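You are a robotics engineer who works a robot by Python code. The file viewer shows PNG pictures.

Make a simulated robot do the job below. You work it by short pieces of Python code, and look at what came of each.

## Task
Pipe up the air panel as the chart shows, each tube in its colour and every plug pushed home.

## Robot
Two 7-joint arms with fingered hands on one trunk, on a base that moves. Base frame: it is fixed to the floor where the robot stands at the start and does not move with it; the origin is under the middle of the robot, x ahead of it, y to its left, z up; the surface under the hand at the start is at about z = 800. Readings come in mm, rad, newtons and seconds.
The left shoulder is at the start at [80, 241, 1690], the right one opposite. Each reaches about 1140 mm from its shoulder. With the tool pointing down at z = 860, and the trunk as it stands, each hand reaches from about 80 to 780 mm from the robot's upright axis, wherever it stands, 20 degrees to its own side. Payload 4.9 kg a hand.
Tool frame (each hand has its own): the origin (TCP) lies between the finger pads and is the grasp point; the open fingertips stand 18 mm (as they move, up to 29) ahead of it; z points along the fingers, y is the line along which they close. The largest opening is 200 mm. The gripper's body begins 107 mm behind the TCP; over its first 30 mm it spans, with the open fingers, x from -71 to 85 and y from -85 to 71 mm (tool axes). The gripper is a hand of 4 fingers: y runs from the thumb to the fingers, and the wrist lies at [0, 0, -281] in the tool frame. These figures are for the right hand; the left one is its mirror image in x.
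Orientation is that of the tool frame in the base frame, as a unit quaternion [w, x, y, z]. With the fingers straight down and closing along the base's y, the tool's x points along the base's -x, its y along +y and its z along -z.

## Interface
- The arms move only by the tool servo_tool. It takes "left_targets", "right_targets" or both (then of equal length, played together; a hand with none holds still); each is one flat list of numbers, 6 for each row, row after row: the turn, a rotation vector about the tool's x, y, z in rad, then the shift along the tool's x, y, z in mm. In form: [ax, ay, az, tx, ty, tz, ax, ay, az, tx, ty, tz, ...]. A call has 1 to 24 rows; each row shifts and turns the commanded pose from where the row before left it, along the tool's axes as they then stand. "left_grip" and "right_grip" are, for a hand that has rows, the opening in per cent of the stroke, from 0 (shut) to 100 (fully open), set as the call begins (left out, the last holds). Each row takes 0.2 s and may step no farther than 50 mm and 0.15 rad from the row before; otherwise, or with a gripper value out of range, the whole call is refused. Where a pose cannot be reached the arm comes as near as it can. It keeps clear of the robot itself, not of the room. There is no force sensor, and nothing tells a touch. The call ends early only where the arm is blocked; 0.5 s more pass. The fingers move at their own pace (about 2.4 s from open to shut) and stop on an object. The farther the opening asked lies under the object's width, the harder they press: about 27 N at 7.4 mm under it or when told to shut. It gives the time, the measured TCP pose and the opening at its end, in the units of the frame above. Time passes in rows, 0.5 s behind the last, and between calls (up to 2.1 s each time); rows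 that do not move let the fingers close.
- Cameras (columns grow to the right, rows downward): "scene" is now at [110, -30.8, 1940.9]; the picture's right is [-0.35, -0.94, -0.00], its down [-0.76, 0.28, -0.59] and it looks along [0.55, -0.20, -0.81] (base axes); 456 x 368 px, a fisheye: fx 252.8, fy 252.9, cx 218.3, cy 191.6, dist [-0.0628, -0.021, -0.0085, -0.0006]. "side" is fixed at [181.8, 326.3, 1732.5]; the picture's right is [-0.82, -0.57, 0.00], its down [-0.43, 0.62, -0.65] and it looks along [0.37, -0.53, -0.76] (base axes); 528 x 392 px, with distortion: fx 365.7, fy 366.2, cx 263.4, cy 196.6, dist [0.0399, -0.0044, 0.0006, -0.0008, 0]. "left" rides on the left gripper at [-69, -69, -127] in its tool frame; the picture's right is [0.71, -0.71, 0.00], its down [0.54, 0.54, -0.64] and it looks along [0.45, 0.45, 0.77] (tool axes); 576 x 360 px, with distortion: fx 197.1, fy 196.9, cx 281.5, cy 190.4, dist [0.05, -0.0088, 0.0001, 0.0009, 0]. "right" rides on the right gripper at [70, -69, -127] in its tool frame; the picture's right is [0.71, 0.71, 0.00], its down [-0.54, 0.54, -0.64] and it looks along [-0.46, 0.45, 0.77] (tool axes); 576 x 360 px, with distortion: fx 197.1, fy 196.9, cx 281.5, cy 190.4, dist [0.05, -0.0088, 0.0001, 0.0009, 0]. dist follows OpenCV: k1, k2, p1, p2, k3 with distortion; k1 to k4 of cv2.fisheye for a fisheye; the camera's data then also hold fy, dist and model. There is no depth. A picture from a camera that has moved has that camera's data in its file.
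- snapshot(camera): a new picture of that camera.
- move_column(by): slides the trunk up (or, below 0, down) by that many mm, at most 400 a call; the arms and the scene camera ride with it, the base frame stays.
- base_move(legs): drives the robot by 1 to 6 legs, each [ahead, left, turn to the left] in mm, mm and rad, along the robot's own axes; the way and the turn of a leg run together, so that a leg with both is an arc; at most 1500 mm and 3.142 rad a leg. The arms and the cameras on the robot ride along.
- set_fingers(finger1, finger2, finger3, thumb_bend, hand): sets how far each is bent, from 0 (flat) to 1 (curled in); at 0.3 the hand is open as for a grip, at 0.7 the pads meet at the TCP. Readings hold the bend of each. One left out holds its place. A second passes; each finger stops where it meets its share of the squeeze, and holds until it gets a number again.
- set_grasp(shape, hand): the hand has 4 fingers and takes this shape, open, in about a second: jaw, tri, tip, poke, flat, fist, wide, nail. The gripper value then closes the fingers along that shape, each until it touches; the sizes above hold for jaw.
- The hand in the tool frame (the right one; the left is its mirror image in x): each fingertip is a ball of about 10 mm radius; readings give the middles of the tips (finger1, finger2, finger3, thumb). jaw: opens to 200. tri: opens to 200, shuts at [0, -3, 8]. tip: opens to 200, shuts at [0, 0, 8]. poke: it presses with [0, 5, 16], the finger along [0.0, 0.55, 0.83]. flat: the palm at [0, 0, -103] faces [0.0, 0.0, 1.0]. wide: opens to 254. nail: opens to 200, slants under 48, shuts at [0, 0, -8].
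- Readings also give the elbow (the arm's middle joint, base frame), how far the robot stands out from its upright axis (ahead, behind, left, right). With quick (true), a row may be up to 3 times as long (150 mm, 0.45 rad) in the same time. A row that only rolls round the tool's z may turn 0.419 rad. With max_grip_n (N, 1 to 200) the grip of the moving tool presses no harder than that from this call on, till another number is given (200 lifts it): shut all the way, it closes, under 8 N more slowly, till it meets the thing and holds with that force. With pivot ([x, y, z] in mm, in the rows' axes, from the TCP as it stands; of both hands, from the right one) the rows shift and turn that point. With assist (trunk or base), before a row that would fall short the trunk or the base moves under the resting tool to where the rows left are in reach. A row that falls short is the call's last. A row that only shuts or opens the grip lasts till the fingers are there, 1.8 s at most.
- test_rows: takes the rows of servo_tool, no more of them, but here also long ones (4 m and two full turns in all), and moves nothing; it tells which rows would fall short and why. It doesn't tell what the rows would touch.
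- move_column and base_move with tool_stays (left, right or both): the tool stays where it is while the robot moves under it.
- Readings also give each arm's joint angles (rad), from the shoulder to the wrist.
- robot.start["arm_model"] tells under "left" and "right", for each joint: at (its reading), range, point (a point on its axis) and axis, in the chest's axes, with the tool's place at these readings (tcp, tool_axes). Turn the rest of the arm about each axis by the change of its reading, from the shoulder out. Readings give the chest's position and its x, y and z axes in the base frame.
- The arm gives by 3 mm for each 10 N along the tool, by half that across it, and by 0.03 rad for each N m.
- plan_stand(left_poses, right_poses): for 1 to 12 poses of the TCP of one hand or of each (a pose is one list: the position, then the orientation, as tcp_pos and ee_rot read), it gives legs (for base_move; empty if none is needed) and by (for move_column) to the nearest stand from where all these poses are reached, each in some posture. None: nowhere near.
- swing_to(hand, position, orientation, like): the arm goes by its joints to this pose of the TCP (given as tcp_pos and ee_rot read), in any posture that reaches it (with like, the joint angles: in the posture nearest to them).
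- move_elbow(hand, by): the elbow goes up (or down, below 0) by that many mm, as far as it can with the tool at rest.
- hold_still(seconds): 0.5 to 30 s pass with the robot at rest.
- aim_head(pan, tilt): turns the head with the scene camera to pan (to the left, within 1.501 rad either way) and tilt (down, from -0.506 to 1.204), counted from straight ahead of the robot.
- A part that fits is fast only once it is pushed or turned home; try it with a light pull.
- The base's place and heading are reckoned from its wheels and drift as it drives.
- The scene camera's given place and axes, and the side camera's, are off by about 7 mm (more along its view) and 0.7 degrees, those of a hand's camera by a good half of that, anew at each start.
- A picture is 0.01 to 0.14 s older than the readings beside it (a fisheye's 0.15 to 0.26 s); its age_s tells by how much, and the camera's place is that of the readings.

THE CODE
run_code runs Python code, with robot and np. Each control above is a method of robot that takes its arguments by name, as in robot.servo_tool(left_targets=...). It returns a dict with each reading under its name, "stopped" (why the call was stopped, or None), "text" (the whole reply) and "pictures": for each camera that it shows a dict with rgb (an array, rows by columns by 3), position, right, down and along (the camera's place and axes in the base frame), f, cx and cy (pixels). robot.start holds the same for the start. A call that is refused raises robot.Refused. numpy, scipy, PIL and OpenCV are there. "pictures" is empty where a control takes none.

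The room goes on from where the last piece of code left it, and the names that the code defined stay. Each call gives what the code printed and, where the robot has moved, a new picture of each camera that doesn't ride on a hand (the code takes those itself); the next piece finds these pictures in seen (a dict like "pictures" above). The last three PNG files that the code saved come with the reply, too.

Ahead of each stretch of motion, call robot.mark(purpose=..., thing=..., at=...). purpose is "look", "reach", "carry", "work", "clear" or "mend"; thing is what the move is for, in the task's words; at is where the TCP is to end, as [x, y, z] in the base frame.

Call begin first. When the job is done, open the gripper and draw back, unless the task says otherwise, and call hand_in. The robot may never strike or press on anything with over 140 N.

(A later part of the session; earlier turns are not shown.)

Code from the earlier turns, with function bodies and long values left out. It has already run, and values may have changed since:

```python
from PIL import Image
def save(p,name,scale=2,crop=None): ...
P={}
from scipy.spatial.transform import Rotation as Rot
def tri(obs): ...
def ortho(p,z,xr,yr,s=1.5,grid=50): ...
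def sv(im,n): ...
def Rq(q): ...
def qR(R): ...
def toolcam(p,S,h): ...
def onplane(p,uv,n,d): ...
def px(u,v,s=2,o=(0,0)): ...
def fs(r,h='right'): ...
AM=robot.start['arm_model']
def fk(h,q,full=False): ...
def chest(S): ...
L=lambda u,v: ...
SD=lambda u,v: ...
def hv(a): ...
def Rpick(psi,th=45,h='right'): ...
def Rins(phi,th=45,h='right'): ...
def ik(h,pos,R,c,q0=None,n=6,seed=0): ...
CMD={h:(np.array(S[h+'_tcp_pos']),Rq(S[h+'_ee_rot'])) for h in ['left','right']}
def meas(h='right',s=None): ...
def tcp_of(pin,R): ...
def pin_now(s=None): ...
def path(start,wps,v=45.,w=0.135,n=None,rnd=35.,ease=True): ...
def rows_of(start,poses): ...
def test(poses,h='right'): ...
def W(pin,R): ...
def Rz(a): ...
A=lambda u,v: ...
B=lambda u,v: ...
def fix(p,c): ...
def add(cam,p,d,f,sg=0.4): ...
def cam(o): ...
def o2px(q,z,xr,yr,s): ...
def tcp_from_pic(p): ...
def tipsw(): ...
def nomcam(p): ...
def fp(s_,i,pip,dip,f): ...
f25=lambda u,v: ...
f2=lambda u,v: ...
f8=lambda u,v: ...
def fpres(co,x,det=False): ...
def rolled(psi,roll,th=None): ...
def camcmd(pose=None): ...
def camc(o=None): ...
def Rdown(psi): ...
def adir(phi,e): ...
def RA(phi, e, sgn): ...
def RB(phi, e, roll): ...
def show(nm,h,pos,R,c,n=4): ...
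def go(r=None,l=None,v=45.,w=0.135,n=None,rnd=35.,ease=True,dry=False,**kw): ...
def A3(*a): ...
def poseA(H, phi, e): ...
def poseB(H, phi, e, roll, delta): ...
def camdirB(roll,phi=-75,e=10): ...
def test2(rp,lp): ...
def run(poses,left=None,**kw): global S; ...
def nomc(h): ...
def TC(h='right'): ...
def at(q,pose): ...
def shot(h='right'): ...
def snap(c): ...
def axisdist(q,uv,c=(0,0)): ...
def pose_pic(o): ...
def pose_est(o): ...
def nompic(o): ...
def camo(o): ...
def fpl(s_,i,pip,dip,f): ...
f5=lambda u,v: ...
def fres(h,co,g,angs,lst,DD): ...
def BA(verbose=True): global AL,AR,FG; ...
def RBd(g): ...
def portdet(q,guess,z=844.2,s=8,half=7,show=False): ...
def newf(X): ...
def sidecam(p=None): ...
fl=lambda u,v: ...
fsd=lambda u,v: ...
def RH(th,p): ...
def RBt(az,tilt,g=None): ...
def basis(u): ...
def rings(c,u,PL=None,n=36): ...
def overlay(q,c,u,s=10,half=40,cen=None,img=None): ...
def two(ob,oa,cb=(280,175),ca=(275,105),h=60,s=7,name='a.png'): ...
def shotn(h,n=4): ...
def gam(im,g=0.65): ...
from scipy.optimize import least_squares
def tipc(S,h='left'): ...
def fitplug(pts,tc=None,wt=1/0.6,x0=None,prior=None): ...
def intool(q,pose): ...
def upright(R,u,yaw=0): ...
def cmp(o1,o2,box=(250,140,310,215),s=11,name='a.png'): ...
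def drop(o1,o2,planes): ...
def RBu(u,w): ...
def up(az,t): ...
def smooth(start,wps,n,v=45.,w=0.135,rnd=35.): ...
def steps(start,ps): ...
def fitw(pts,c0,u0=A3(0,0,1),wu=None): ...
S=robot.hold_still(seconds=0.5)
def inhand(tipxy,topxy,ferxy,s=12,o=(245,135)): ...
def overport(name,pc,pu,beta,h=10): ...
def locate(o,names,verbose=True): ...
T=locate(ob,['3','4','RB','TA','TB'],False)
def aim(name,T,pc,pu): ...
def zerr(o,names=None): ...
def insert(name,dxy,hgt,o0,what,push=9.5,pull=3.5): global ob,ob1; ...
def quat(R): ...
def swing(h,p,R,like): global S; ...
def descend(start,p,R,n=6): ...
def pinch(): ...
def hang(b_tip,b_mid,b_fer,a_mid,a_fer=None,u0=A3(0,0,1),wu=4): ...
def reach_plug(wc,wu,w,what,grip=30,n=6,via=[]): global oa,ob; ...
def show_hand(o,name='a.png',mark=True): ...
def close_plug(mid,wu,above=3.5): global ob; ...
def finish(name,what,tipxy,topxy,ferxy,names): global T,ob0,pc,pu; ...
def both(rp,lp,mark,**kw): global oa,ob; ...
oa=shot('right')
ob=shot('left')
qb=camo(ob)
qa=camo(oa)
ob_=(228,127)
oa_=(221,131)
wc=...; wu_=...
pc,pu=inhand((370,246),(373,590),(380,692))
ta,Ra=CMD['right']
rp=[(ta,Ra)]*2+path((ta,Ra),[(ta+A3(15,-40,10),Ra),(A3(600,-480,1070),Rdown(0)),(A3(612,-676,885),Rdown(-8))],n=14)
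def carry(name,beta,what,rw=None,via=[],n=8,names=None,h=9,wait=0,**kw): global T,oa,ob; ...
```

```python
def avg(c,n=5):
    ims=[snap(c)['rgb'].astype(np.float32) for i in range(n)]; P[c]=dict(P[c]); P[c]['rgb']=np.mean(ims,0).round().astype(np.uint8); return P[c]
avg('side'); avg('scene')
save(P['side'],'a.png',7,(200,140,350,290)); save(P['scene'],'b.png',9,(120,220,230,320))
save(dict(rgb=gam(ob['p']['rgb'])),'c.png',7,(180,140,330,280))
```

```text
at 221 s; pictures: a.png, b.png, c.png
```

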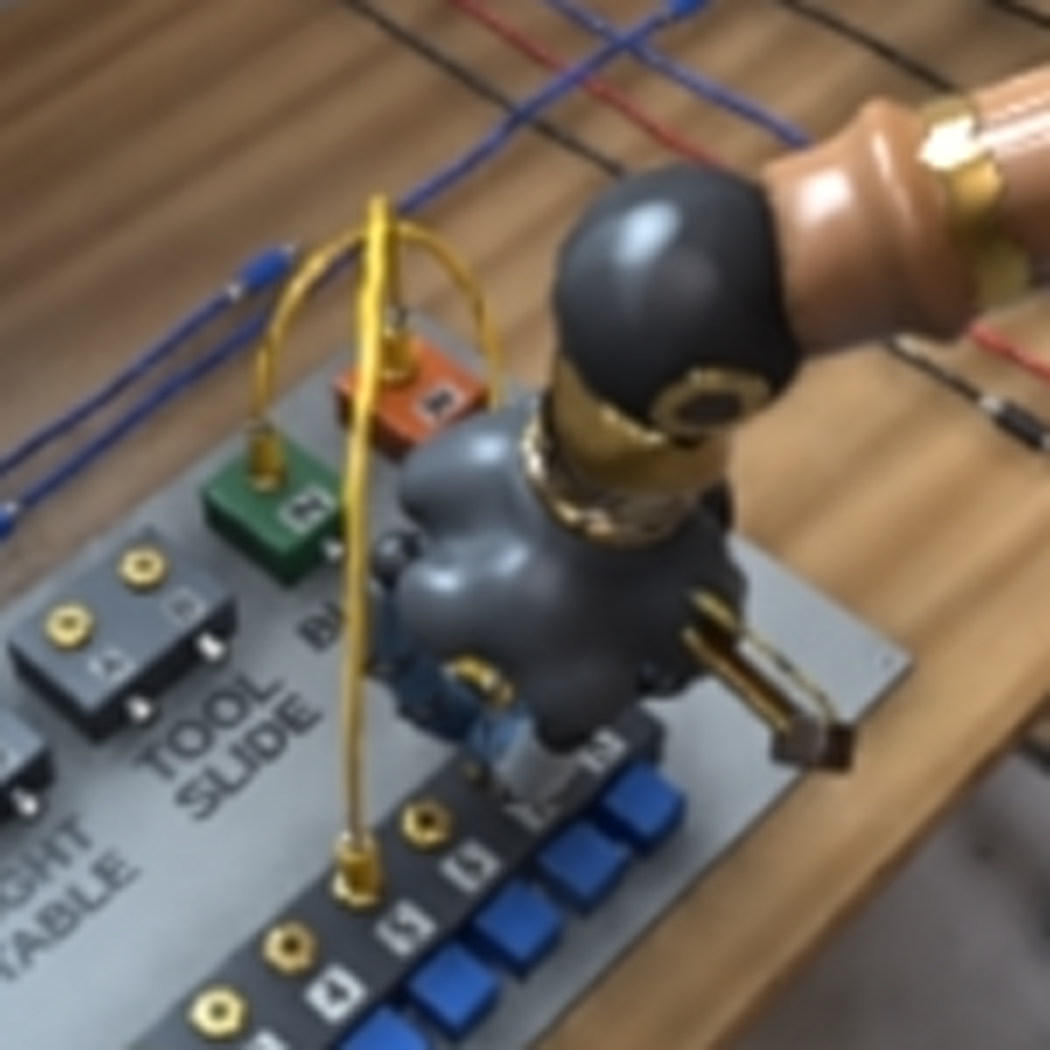

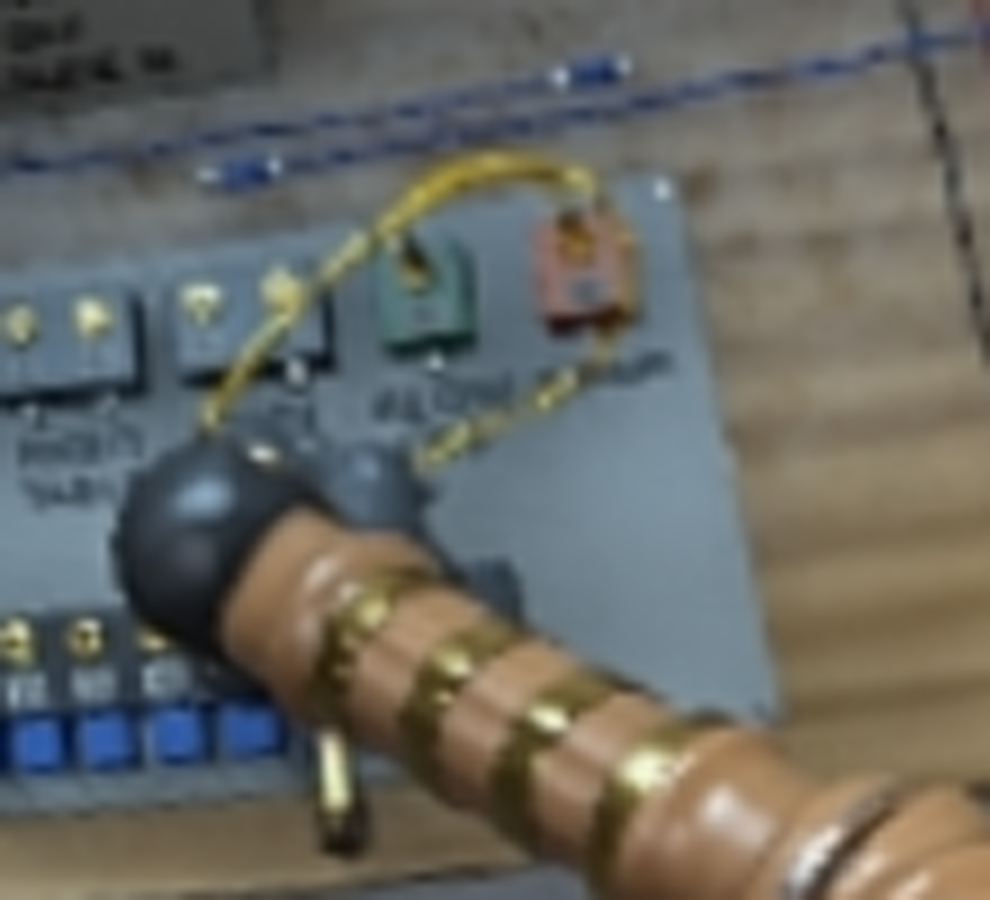

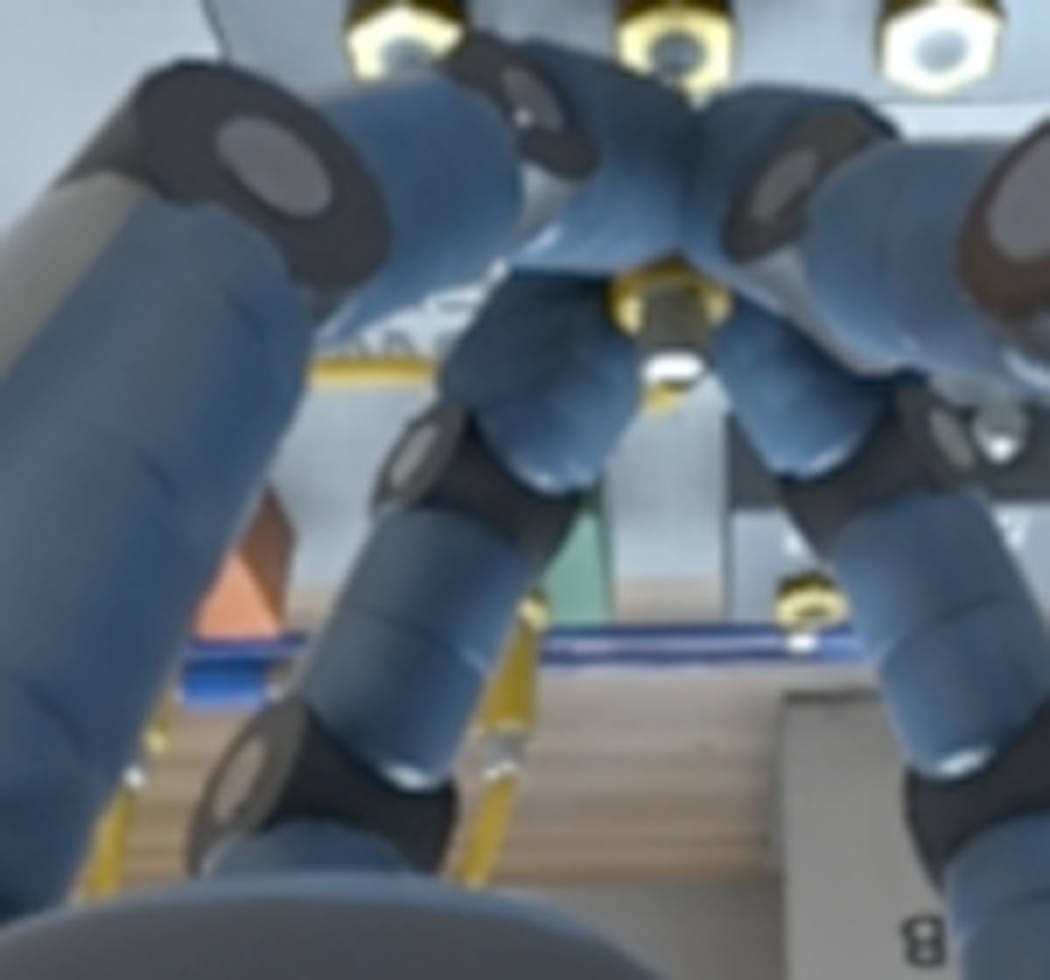

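```python
finish('7','yellow plug into port 7',(372,246),(371,590),(375,693),['8','6','4','3'])
```

```text
corr [ 0.1   0.04 -0.39  0.13 -0.03 -0.1 ] true-cmd [-0.1  -0.65 -0.65] res [ 0.6 -0.1 -0.  -0.7 -0.2 -0.   0.1  0.3 -0.5  0.3]
c [-0.7  3.3 12.9] u [ 0.174  0.141 -0.975] tilt 13.0 tip [-4.9 -0.1 36.3] res [-0.1 -0.2  0.  -0.   0.5  0.2 -0.4  0.4] sd [0.33 0.35 0.66 0.01 0.01]
tip off [-0.4 -0.6 11.6] axis [ 0.    -0.006  1.   ] body end above port 21.6
t 222.0 left [ 484.6 -152.2  877.4] err [ 0.  -0.3  1.3] [-0.3  0.  -0.1] q [1.44, -0.9, -0.73, 1.84, -0.42, -0.99, -1.7] w 6.7 chest 1650.4
entry lag [-0.3  1.2  0.5]
t 224.1 left [ 484.6 -152.1  871.3] err [ 0.  -0.2 -3.3] [-0.3  0.3 -0. ] q [1.45, -0.89, -0.73, 1.82, -0.43, -0.99, -1.69] w 7.0 chest 1649.4
pull lag [ 0.3  0.6 -3.7] [[-11.7, -0.3, 6.6], [-1.2, 18.0, 6.2], [12.8, -1.5, 7.0], [0.1, -9.5, 7.5]]

corr [-0.42 -0.2  -0.36  0.15  0.   -0.2 ] true-cmd [-0.39 -0.67 -4.14] res [-0.3 -0.8  0.4  0.1 -0.2  0.4]
body end above port [-0.3 -0.1  1. ] cam pull lag [-0.3 -0.  -3.5]
at 224 s; pictures: scene, side, a.png
```

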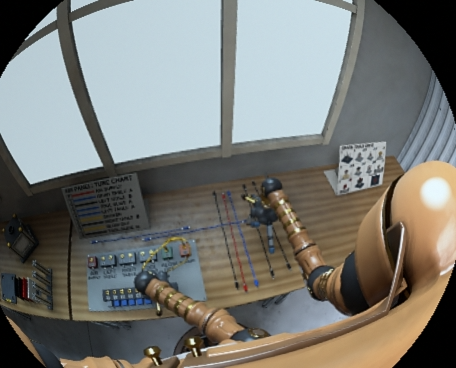

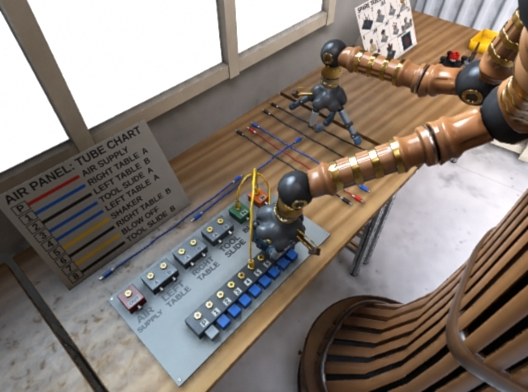

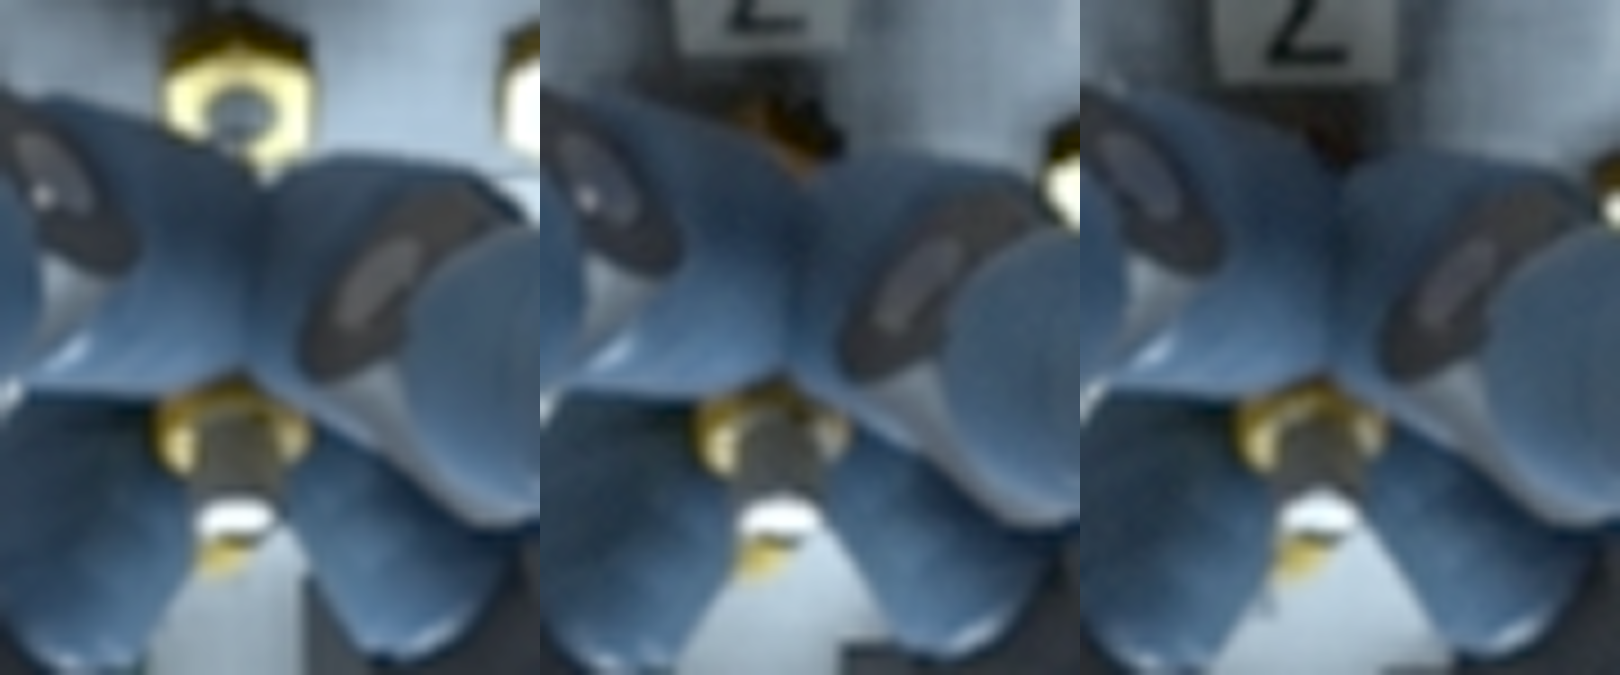

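```python
oa=shotn('right',3); qa=camo(oa)
sv(ortho(qa,804.5,(540,700),(-760,-600),5),'a.png')
t0,R0=CMD['left']; print(S['left_elbow'],S['left_joint angles'])
Rw=RBu(up(0,0),up(75,28)); Rm=Rot.from_matrix([R0,Rw]).mean().as_matrix()
lp=[(t0,R0)]*2+path((t0,R0),[(t0+A3(-8,0,35),R0),(A3(435,-130,960),R0),(A3(450,-30,1015),Rm),(A3(600,-10,1015),Rw),(A3(708,-80,990),Rw)],n=18,rnd=25)
print(steps(CMD['left'],lp)); r=test(lp,'left')
ch=np.array(S['chest position'])
for p,R in [(A3(708,-80,990),Rw),(A3(450,-30,1015),Rm),(A3(484,-152,875),R0)]:
    print(p); 
    for s_ in ik('left',p,R,ch,q0=np.array([.3,.4,-.5,1.3,.6,-1.6,-2.]),n=3): print('  ',s_)
```

```text
[119.9, -355.8, 1343.1] [1.449, -0.892, -0.728, 1.824, -0.428, -0.986, -1.691]
(np.float64(47.2), np.float64(0.142))
every row is in reach
left fingertips at the last pose, as now bent (base frame): [[702.0, -74.0, 980.0], [692.0, -90.0, 989.0], [715.0, -93.0, 988.0], [715.0, -80.0, 981.0]]
[708. -80. 990.]
   (np.float64(0.4679506631466135), array([ 0.81,  0.59, -1.18,  1.28,  1.02, -1.54, -2.36]), array([ 340.,  137., 1286.]))
   (np.float64(0.14455605725886933), array([ 0.05,  0.37,  0.1 ,  1.28, -2.72,  1.83,  0.46]), array([ 332.,  -12., 1247.]))
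[ 450.  -30. 1015.]
   (np.float64(0.2894903627954759), array([ 0.11, -0.38,  0.13,  2.19,  0.39, -1.72, -1.92]), array([   6.,  -35., 1218.]))
[ 484. -152.  875.]
   (np.float64(0.7217757924907542), array([ 0.16, -0.35, -0.38,  1.83, -0.18, -1.29, -0.72]), array([  22.,  -59., 1215.]))
   (np.float64(0.1857331766469792), array([ 1.05,  0.77, -2.38,  1.83,  0.3 , -1.21,  0.45]), array([ 301.,  212., 1308.]))
at 224 s; pictures: scene, side, a.png
```

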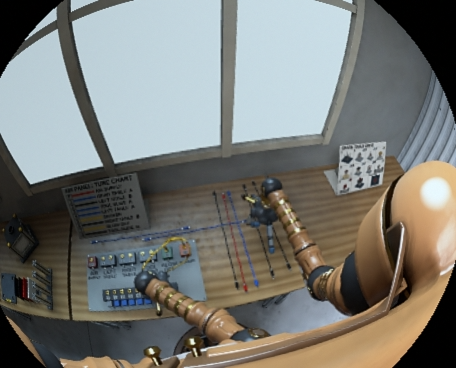

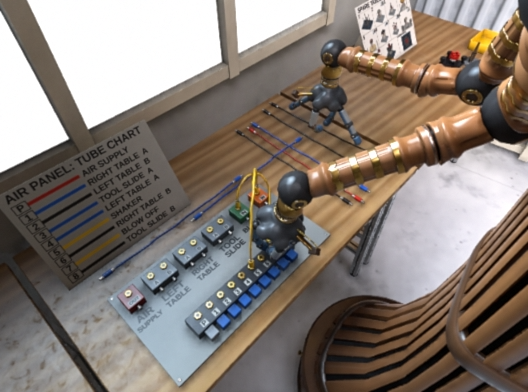

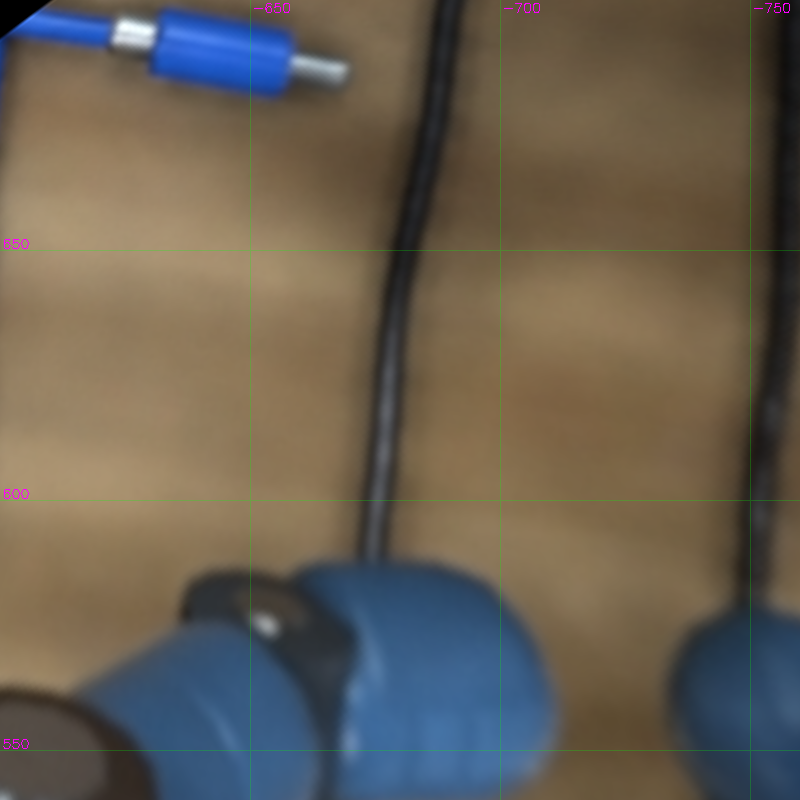

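```python
def iknear(h,pos,R,q0,wq=2.0):
    ch=np.array(S['chest position']); rg=np.array(AM[h]['range']); q0=np.array(q0,float)
    def f(q):
        tp,TR=fk(h,q); return np.r_[(tp+ch-pos),300*Rot.from_matrix(R.T@TR).as_rotvec(),wq*(q-q0)]
    s=least_squares(f,np.clip(q0,rg[:,0]+.02,rg[:,1]-.02),bounds=(rg[:,0]+.01,rg[:,1]-.01),max_nfev=40); return s.x,np.linalg.norm(s.fun[:6])
def jpath(h,qa_,qb_):
    ch=np.array(S['chest position'])
    for k in np.linspace(0,1,7):
        tp,TR,pts=fk(h,qa_+(qb_-qa_)*k,True); print((tp+ch).round(0),TR[:,2].round(2),'elbow',(pts[3]+ch).round(0))
qs,e=iknear('left',A3(440,-90,1000),R0,S['left_joint angles']); print(qs.round(2),e)
qe,e=iknear('left',A3(708,-80,990),Rw,[.2,.4,-.2,1.28,.55,-1.75,-2.55]); print(qe.round(2),e)
jpath('left',qs,qe)
```

```text
[ 1.38 -0.97 -0.69  2.23 -0.39 -1.27 -1.82] 0.009769776193665944
[ 0.25  0.37 -0.19  1.28  0.54 -1.79 -2.62] 0.001357159878703179
[ 440.  -90. 1000.] [ 0.23 -0.   -0.97] elbow [  92. -375. 1371.]
[429. -82. 930.] [ 0.17 -0.08 -0.98] elbow [  52. -294. 1298.]
[435. -53. 882.] [ 0.1  -0.15 -0.98] elbow [  47. -200. 1244.]
[471. -20. 861.] [ 0.04 -0.21 -0.98] elbow [  80. -109. 1211.]
[537.  -4. 871.] [-0.02 -0.27 -0.96] elbow [ 146.  -35. 1201.]
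[622. -21. 915.] [-0.06 -0.35 -0.93] elbow [ 233.    8. 1213.]
[708. -80. 990.] [-0.12 -0.45 -0.88] elbow [ 329.   16. 1248.]
at 224 s; pictures: none, as the robot has not moved
```

```python
rp=descend(CMD['right'],A3(612,-676.2,803),Rdown(-5),8)
both(rp,lp,('reach','black tube for TOOL SLIDE B',(612,-676,803)),left_grip=30)
print(S['left_elbow'],S['right_elbow'],S['right_fingertips'])
```

```text
R (np.float64(14.0), np.float64(0.01))
L (np.float64(47.2), np.float64(0.142))
t 228.5 right [ 611.  -676.6  803.6] err [-1.  -0.4  0.6] [0.  0.2 0.1] q [1.25, 0.34, -1.32, 1.2, 0.34, -1.31, 1.61] w 17.2 chest 1649.5
t 228.5 left [707.  -78.7 990.4] err [-1.   1.3  0.4] [ 0.   0.2 -0.4] q [0.74, 0.51, -0.99, 1.3, 0.91, -1.63, -2.41] w 59.2 chest 1649.5
[329.8, 111.1, 1269.1] [220.0, -646.1, 1237.4] [[146.9, 0.0, -12.6], [0.0, 18.8, -8.1], [-146.0, 0.1, -13.7], [0.4, -18.2, -8.9]]
at 228 s; pictures: scene, side, a.png, b.png
```

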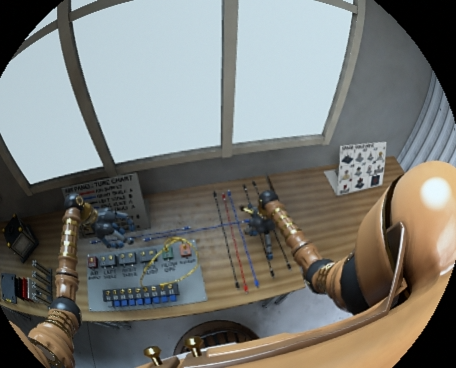

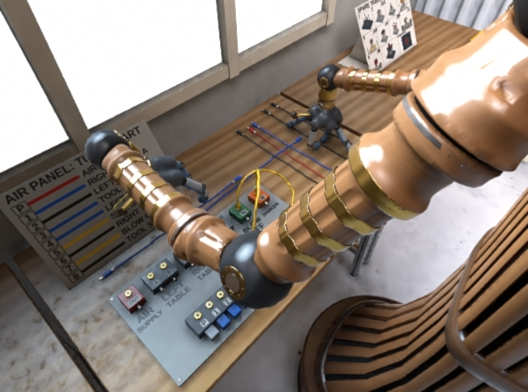

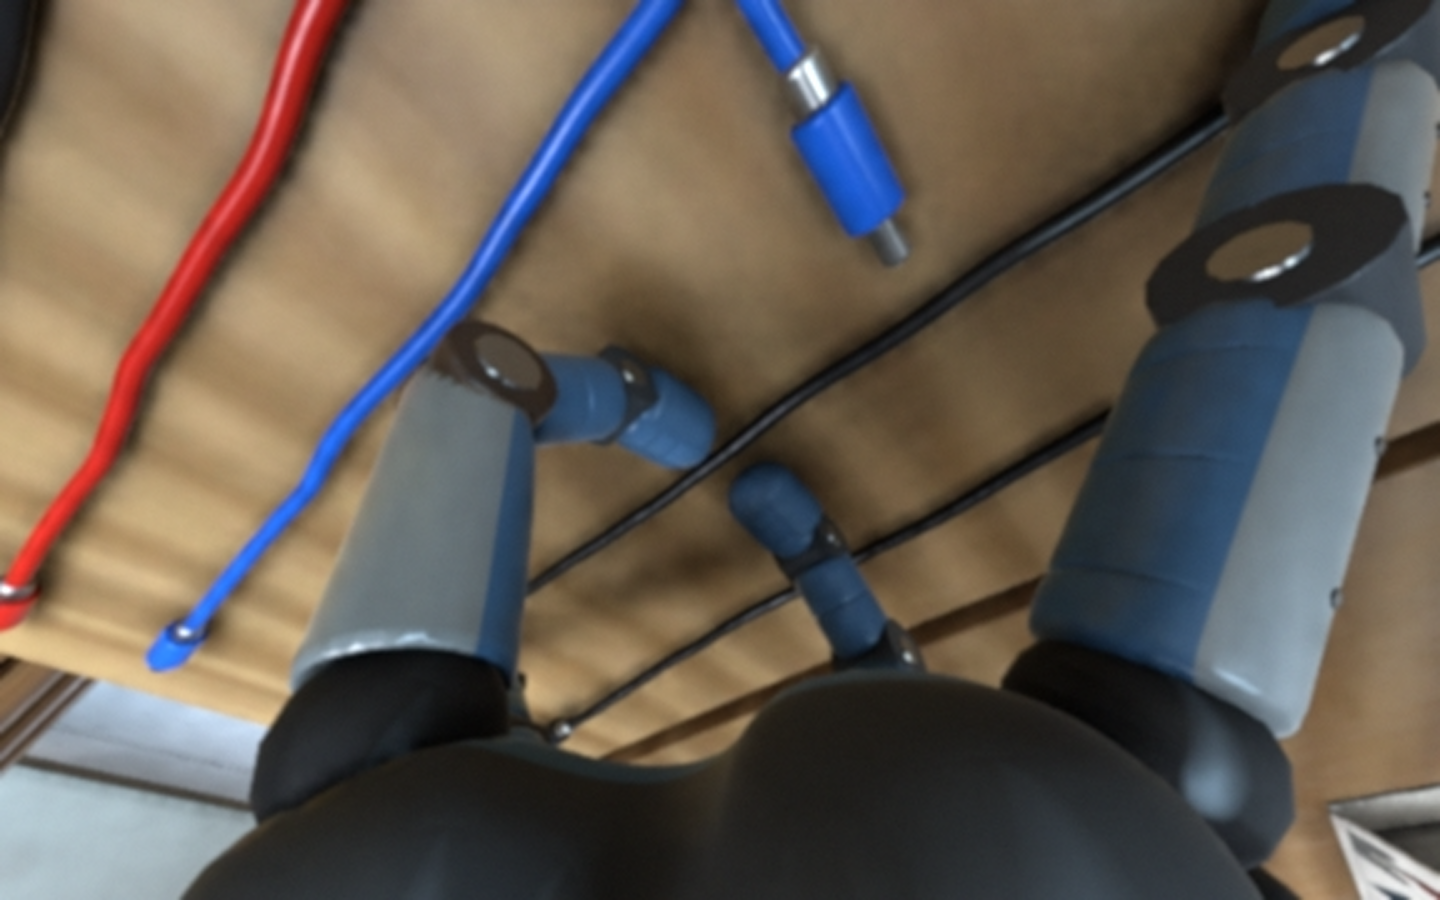

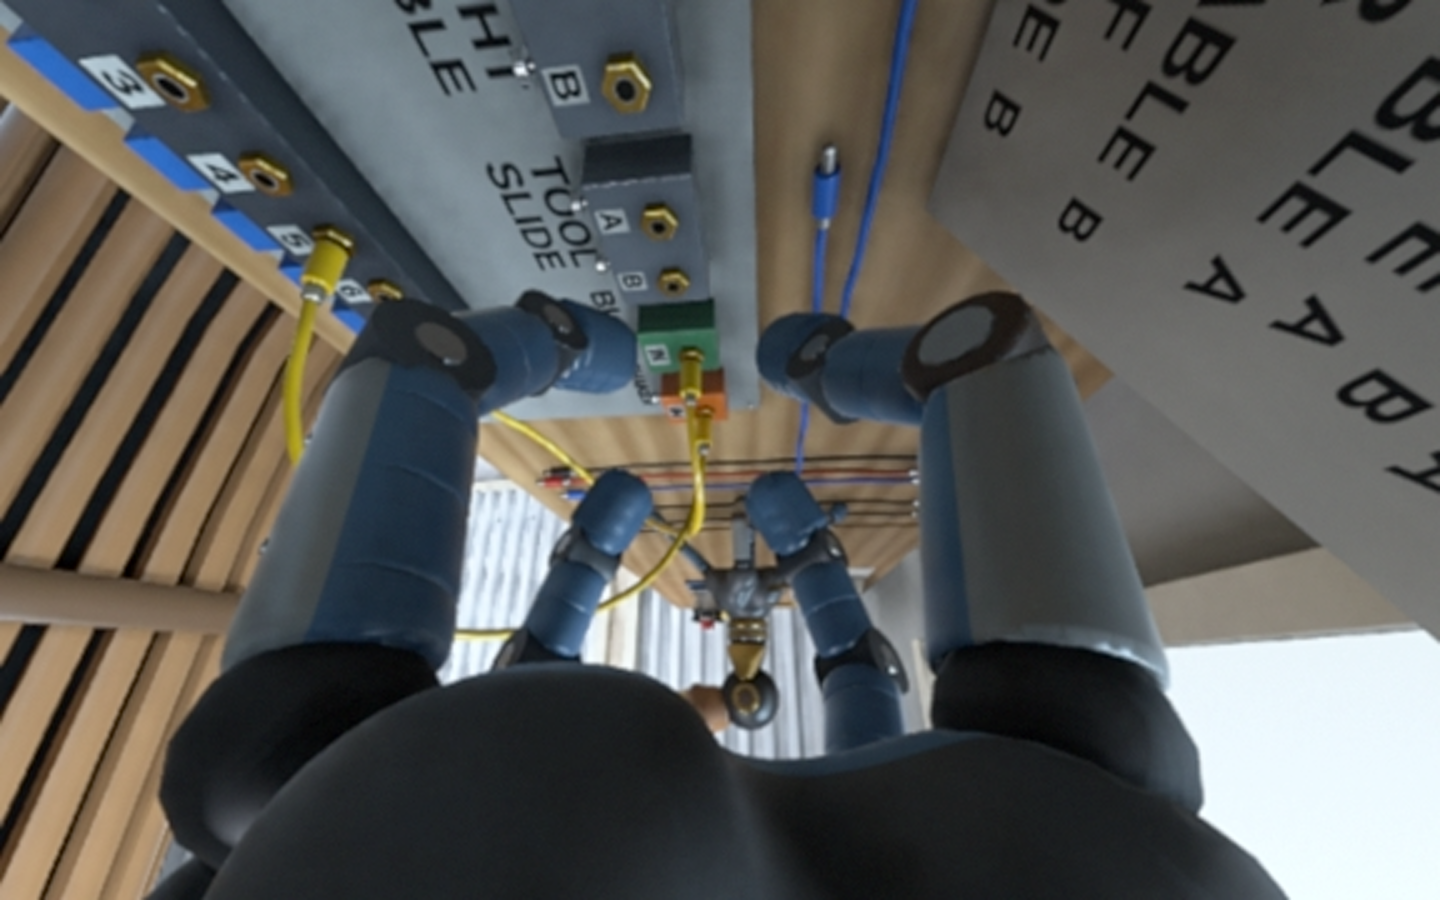

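```python
def pinch_carry(wps,what,n=22):
    global oa,ob
    ta,Ra=CMD['right']
    run([(ta,Ra)],None,right_grip=0,max_grip_n=5); print(S['right_fingertips'])
    robot.mark(purpose='carry',thing=what,at=[float(round(x)) for x in wps[-1][0]])
    run([(ta+A3(0,0,k),Ra) for k in (8,16,24,36,52,70)],None)
    oa=shot('right'); 
    return oa
oa=pinch_carry([(A3(604,-195,1145),RH(25,30))],'black tube toward TOOL SLIDE B'); save(oa['p'],'a.png',2)
def held(o):
    """share of tube-coloured pixels along the line that a pinched tube takes in the right camera"""
    im=o['p']['rgb'].astype(float); pts=[(304,171),(310,165),(316,160),(270,197),(264,200)]
    return [im[v,u].round().tolist() for u,v in pts]
print(held(oa))
```

```text
t 229.8 right [ 611.1 -677.   804.6] err [-0.9 -0.8  1.6] [-0.1  0.2  0.2] q [1.25, 0.34, -1.31, 1.2, 0.34, -1.31, 1.61] w 0.1 chest 1650.0
[[145.0, -0.2, -12.7], [-0.5, 9.5, -6.9], [-145.3, 0.6, -12.0], [0.5, -9.7, -6.8]]
t 231.7 right [ 611.1 -675.6  875.3] err [-0.9  0.6  2.3] [-0.1  0.1  0.1] q [1.38, 0.31, -1.36, 1.42, 0.3, -1.49, 1.61] w 0.1 chest 1650.5
[[52.0, 44.0, 35.0], [35.0, 33.0, 32.0], [32.0, 31.0, 30.0], [100.0, 84.0, 60.0], [105.0, 87.0, 64.0]]
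at 232 s; pictures: scene, side, a.png
```

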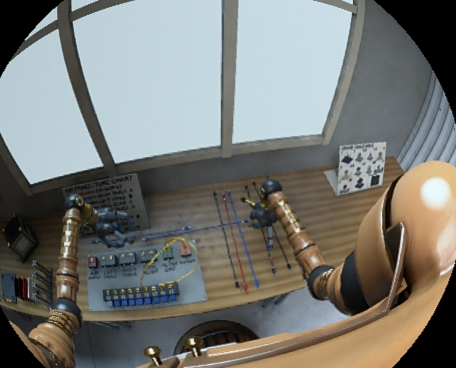

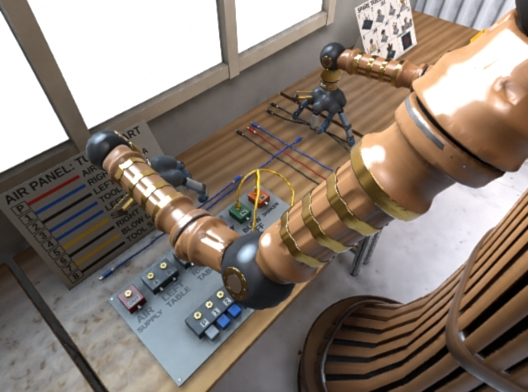

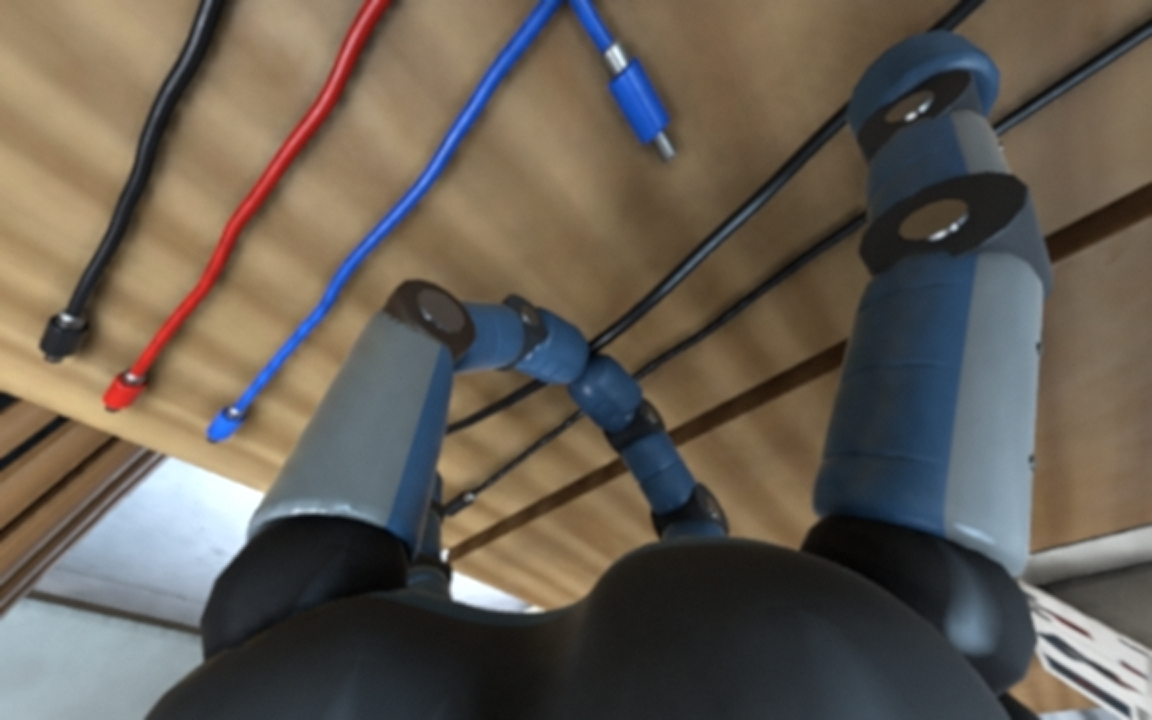

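```python
def smooth(start,wps,n,v=45.,w=0.135,rnd=35.,r0=None,r1=None):
    fine=[start]+path(start,wps,v,w,200,rnd,False); r0=r0 or n/2; r1=r1 or n/2
    tt=(np.arange(n*10)+.5)/10; vel=np.sin(np.pi/2*np.clip(tt/r0,0,1))**2*np.sin(np.pi/2*np.clip((n-tt)/r1,0,1))**2
    s=np.cumsum(vel)[9::10]/vel.sum(); out=[]
    for x in s*200:
        i=min(int(x),199); f=x-i; R0,R1=fine[i][1],fine[i+1][1]
        out.append((fine[i][0]*(1-f)+fine[i+1][0]*f,R0@Rot.from_rotvec(f*Rot.from_matrix(R0.T@R1).as_rotvec()).as_matrix()))
    return out
fin=(A3(604,-195,1148),RH(25,30))
rp=smooth(CMD['right'],[(A3(612,-676,1070),RH(-5,8)),(A3(612,-540,1160),RH(8,24)),(A3(606,-300,1165),RH(20,30)),fin],24,r0=3,r1=9)
both(rp,None,('carry','black tube toward TOOL SLIDE B',fin[0]))
```

```text
R (np.float64(39.3), np.float64(0.086))
t 237.7 right [ 604.5 -195.3 1148.4] err [ 0.5 -0.3  0.4] [-0.1  0.4 -0.3] q [0.73, 0.21, -1.49, 2.12, 0.02, -1.64, 1.96] w 0.1 chest 1650.0
at 239 s; pictures: scene, side, a.png, b.png
```

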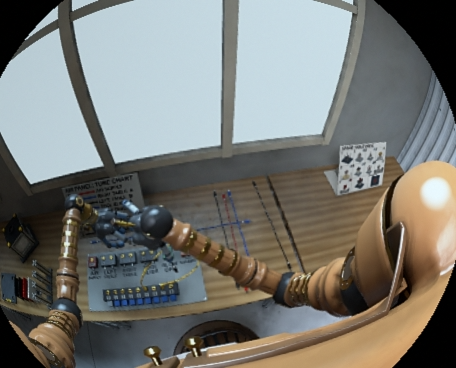

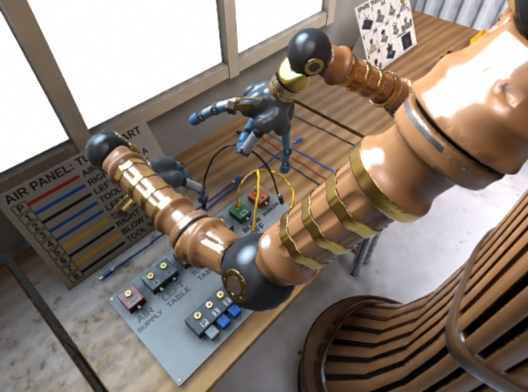

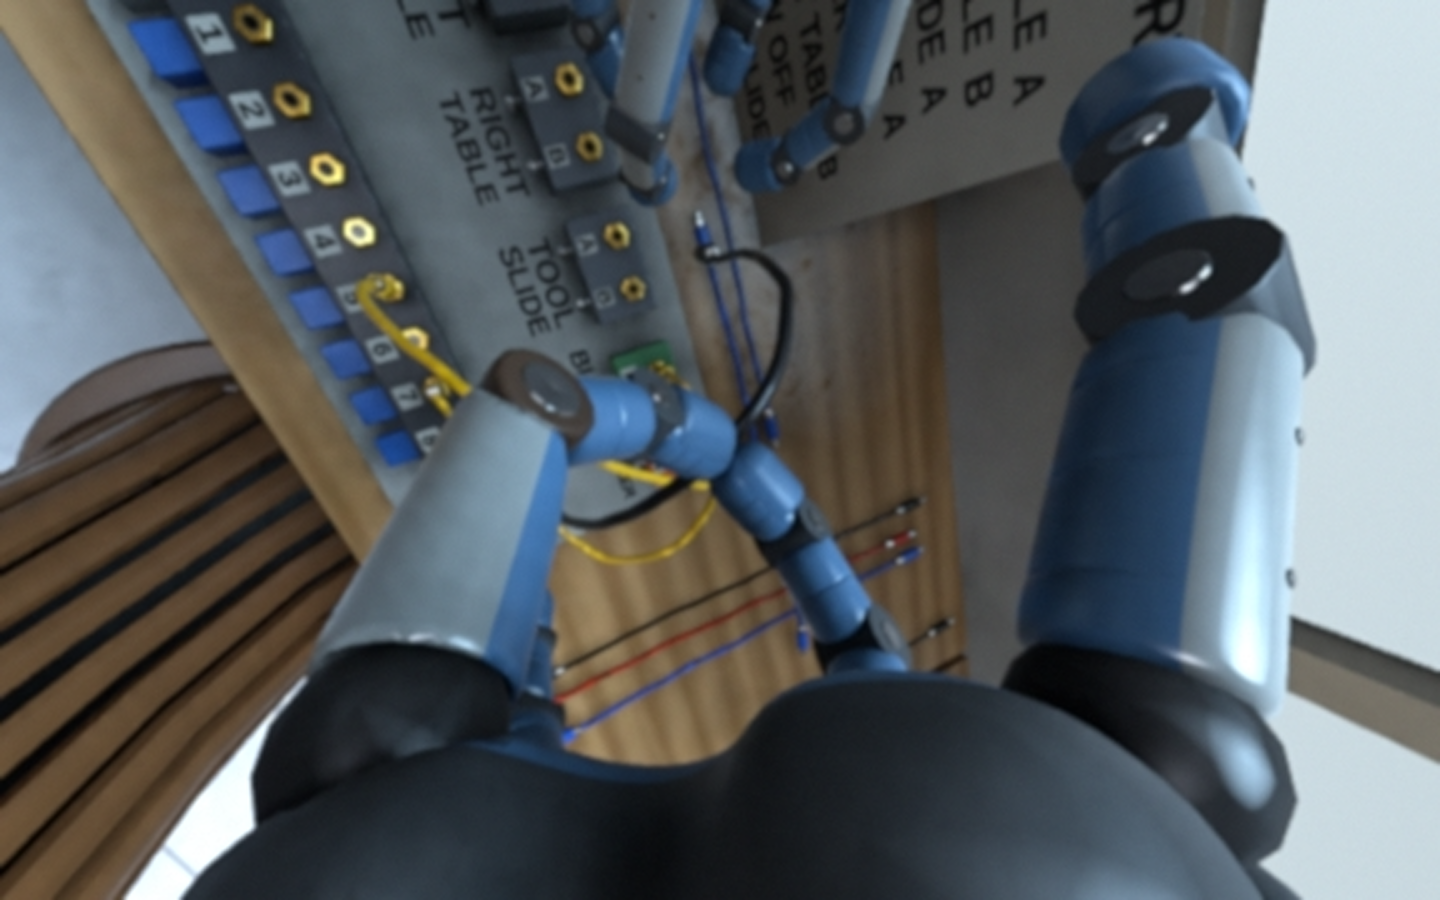

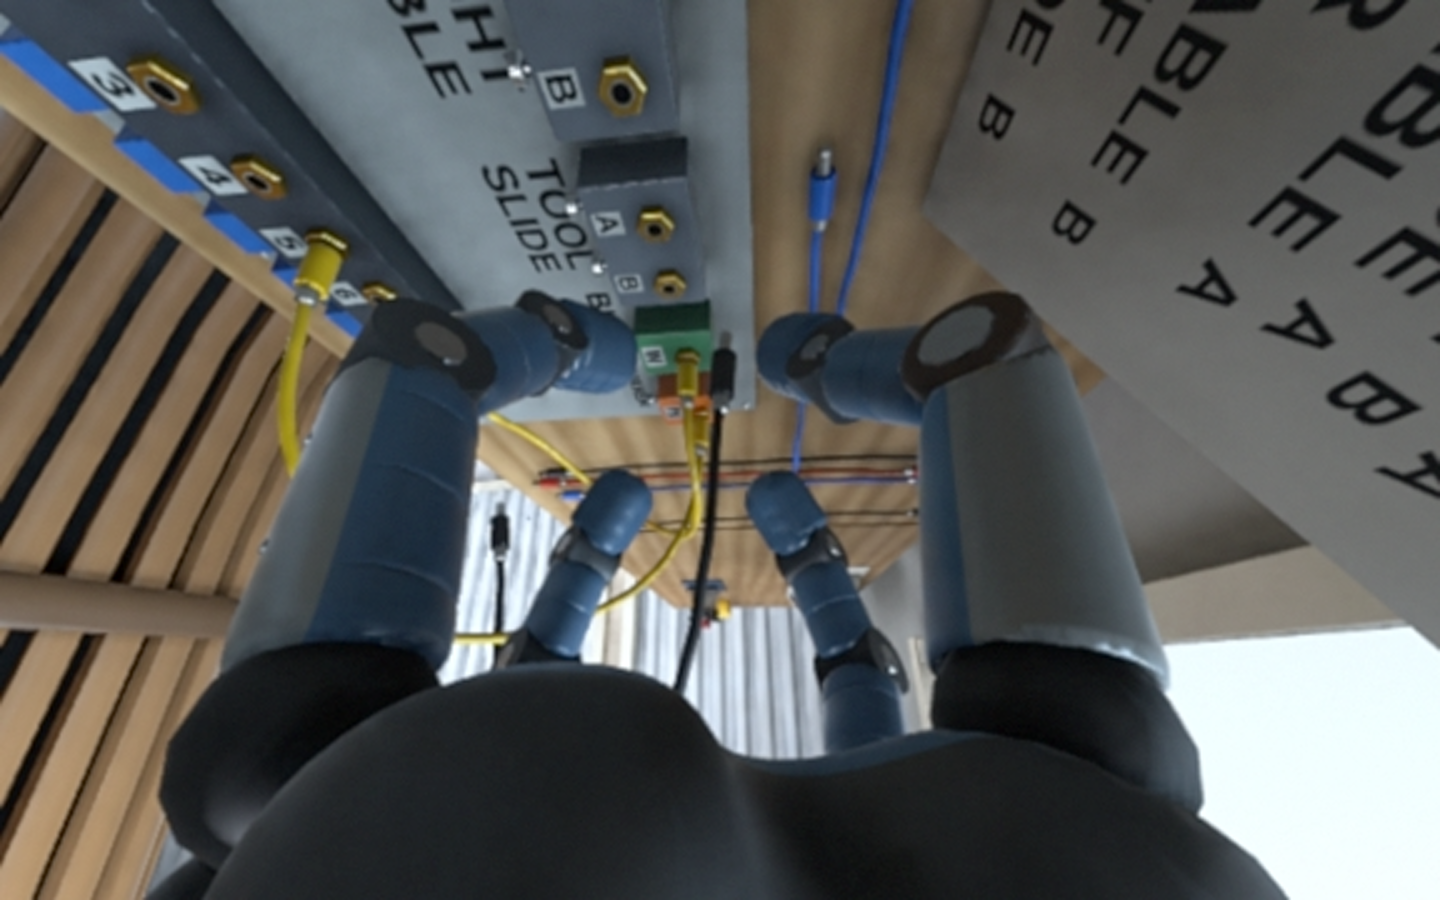

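```python
wc,wu_=hang((725,338),(723,372),(720,409),(704,254),(713,252))
qb=camo(ob); qa=camo(oa); qb['rgb']=gam(qb['rgb']); qa['rgb']=gam(qa['rgb'])
Image.fromarray(np.hstack([overlay(qb,wc,wu_,10,28),overlay(qa,wc,wu_,10,28)])).save('c.png')
wu_=up(205,3)
reach_plug(wc,wu_,up(72,29),'far plug of the black tube')
```

```text
c [ 705.  -146.1  915.1] u [-0.023  0.015  1.   ] tilt 1.5 az 147.0 res [  3.    1.9 -10.1   0.5   1.8  -0.    5.    2.   -6.9  -0.6  -0.1   0.1]
in-hand tilt 31.1
(np.float64(18.6), np.float64(0.044))
every row is in reach
left fingertips at the last pose, as now bent (base frame): [[689.0, -113.0, 905.0], [669.0, -159.0, 932.0], [722.0, -180.0, 934.0], [741.0, -134.0, 907.0]]
t 243.4 left [ 707.  -143.7  926.9] err [ 1.  -1.2  0.8] [-0.   0.2  0.2] q [0.58, 0.52, -0.99, 1.11, 0.94, -1.46, -2.53] w 59.2 chest 1650.0
at 244 s; pictures: scene, side, c.png, a.png
```

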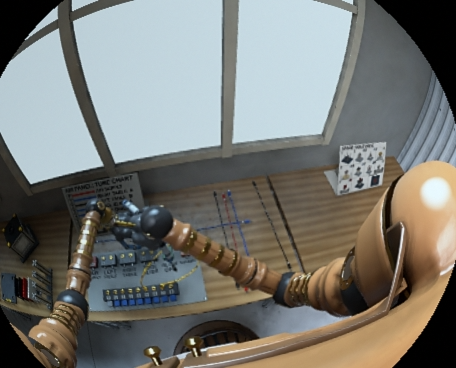

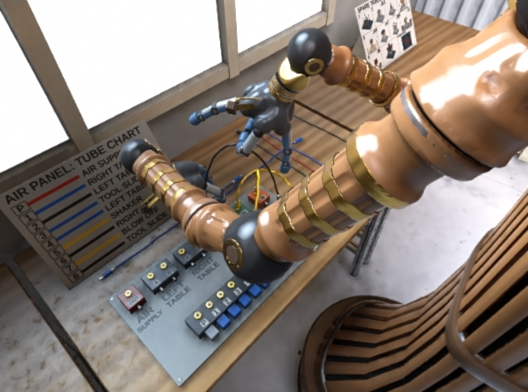

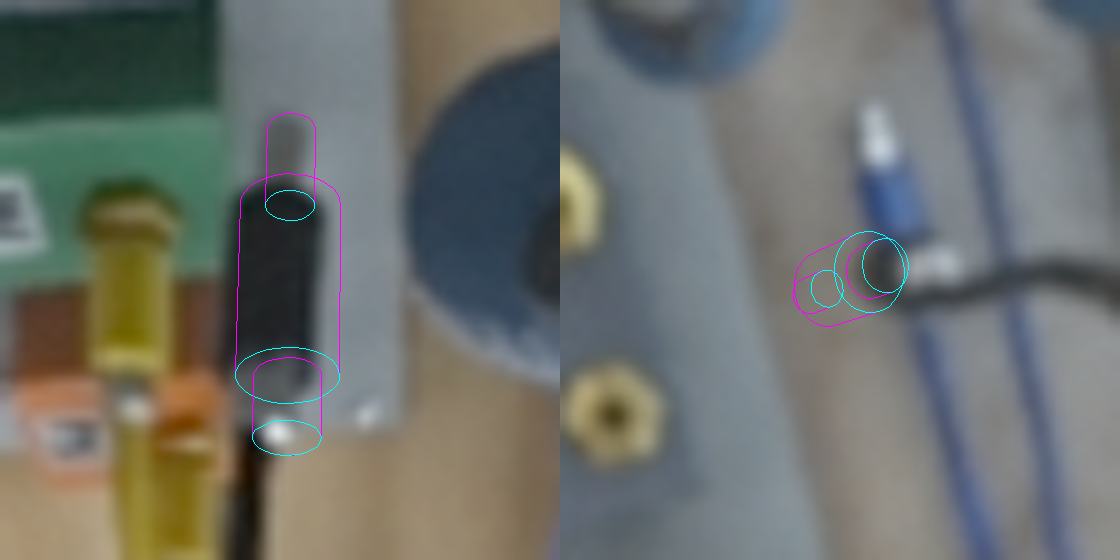

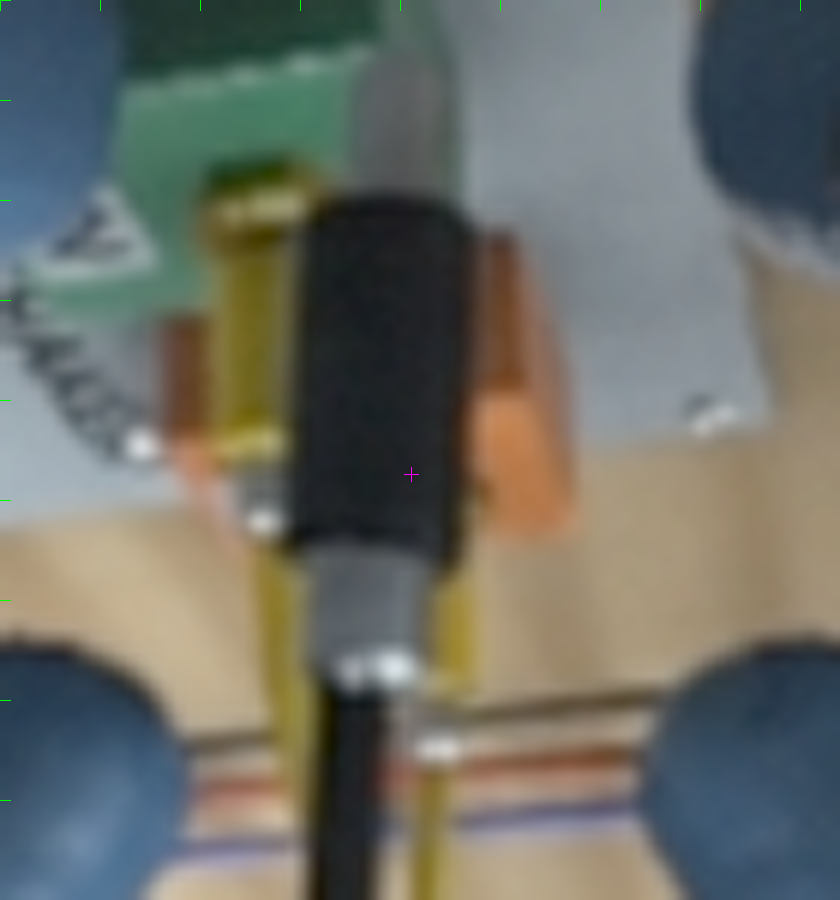

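```python
close_plug((382,395),wu_,3.0)
```

```text
shift [-2.7  0.3  2.8]
t 249.0 left [ 705.4 -143.   923.3] err [ 1.3 -1.4  0.6] [-0.1  0.1  0.3] q [0.58, 0.51, -0.99, 1.1, 0.94, -1.45, -2.54] w 12.4 chest 1650.0
[[-11.9, 0.9, 6.7], [0.2, 12.9, 6.9], [15.7, -1.4, 6.7], [-0.1, -13.9, 6.8]]
at 249 s; pictures: scene, side, a.png
```

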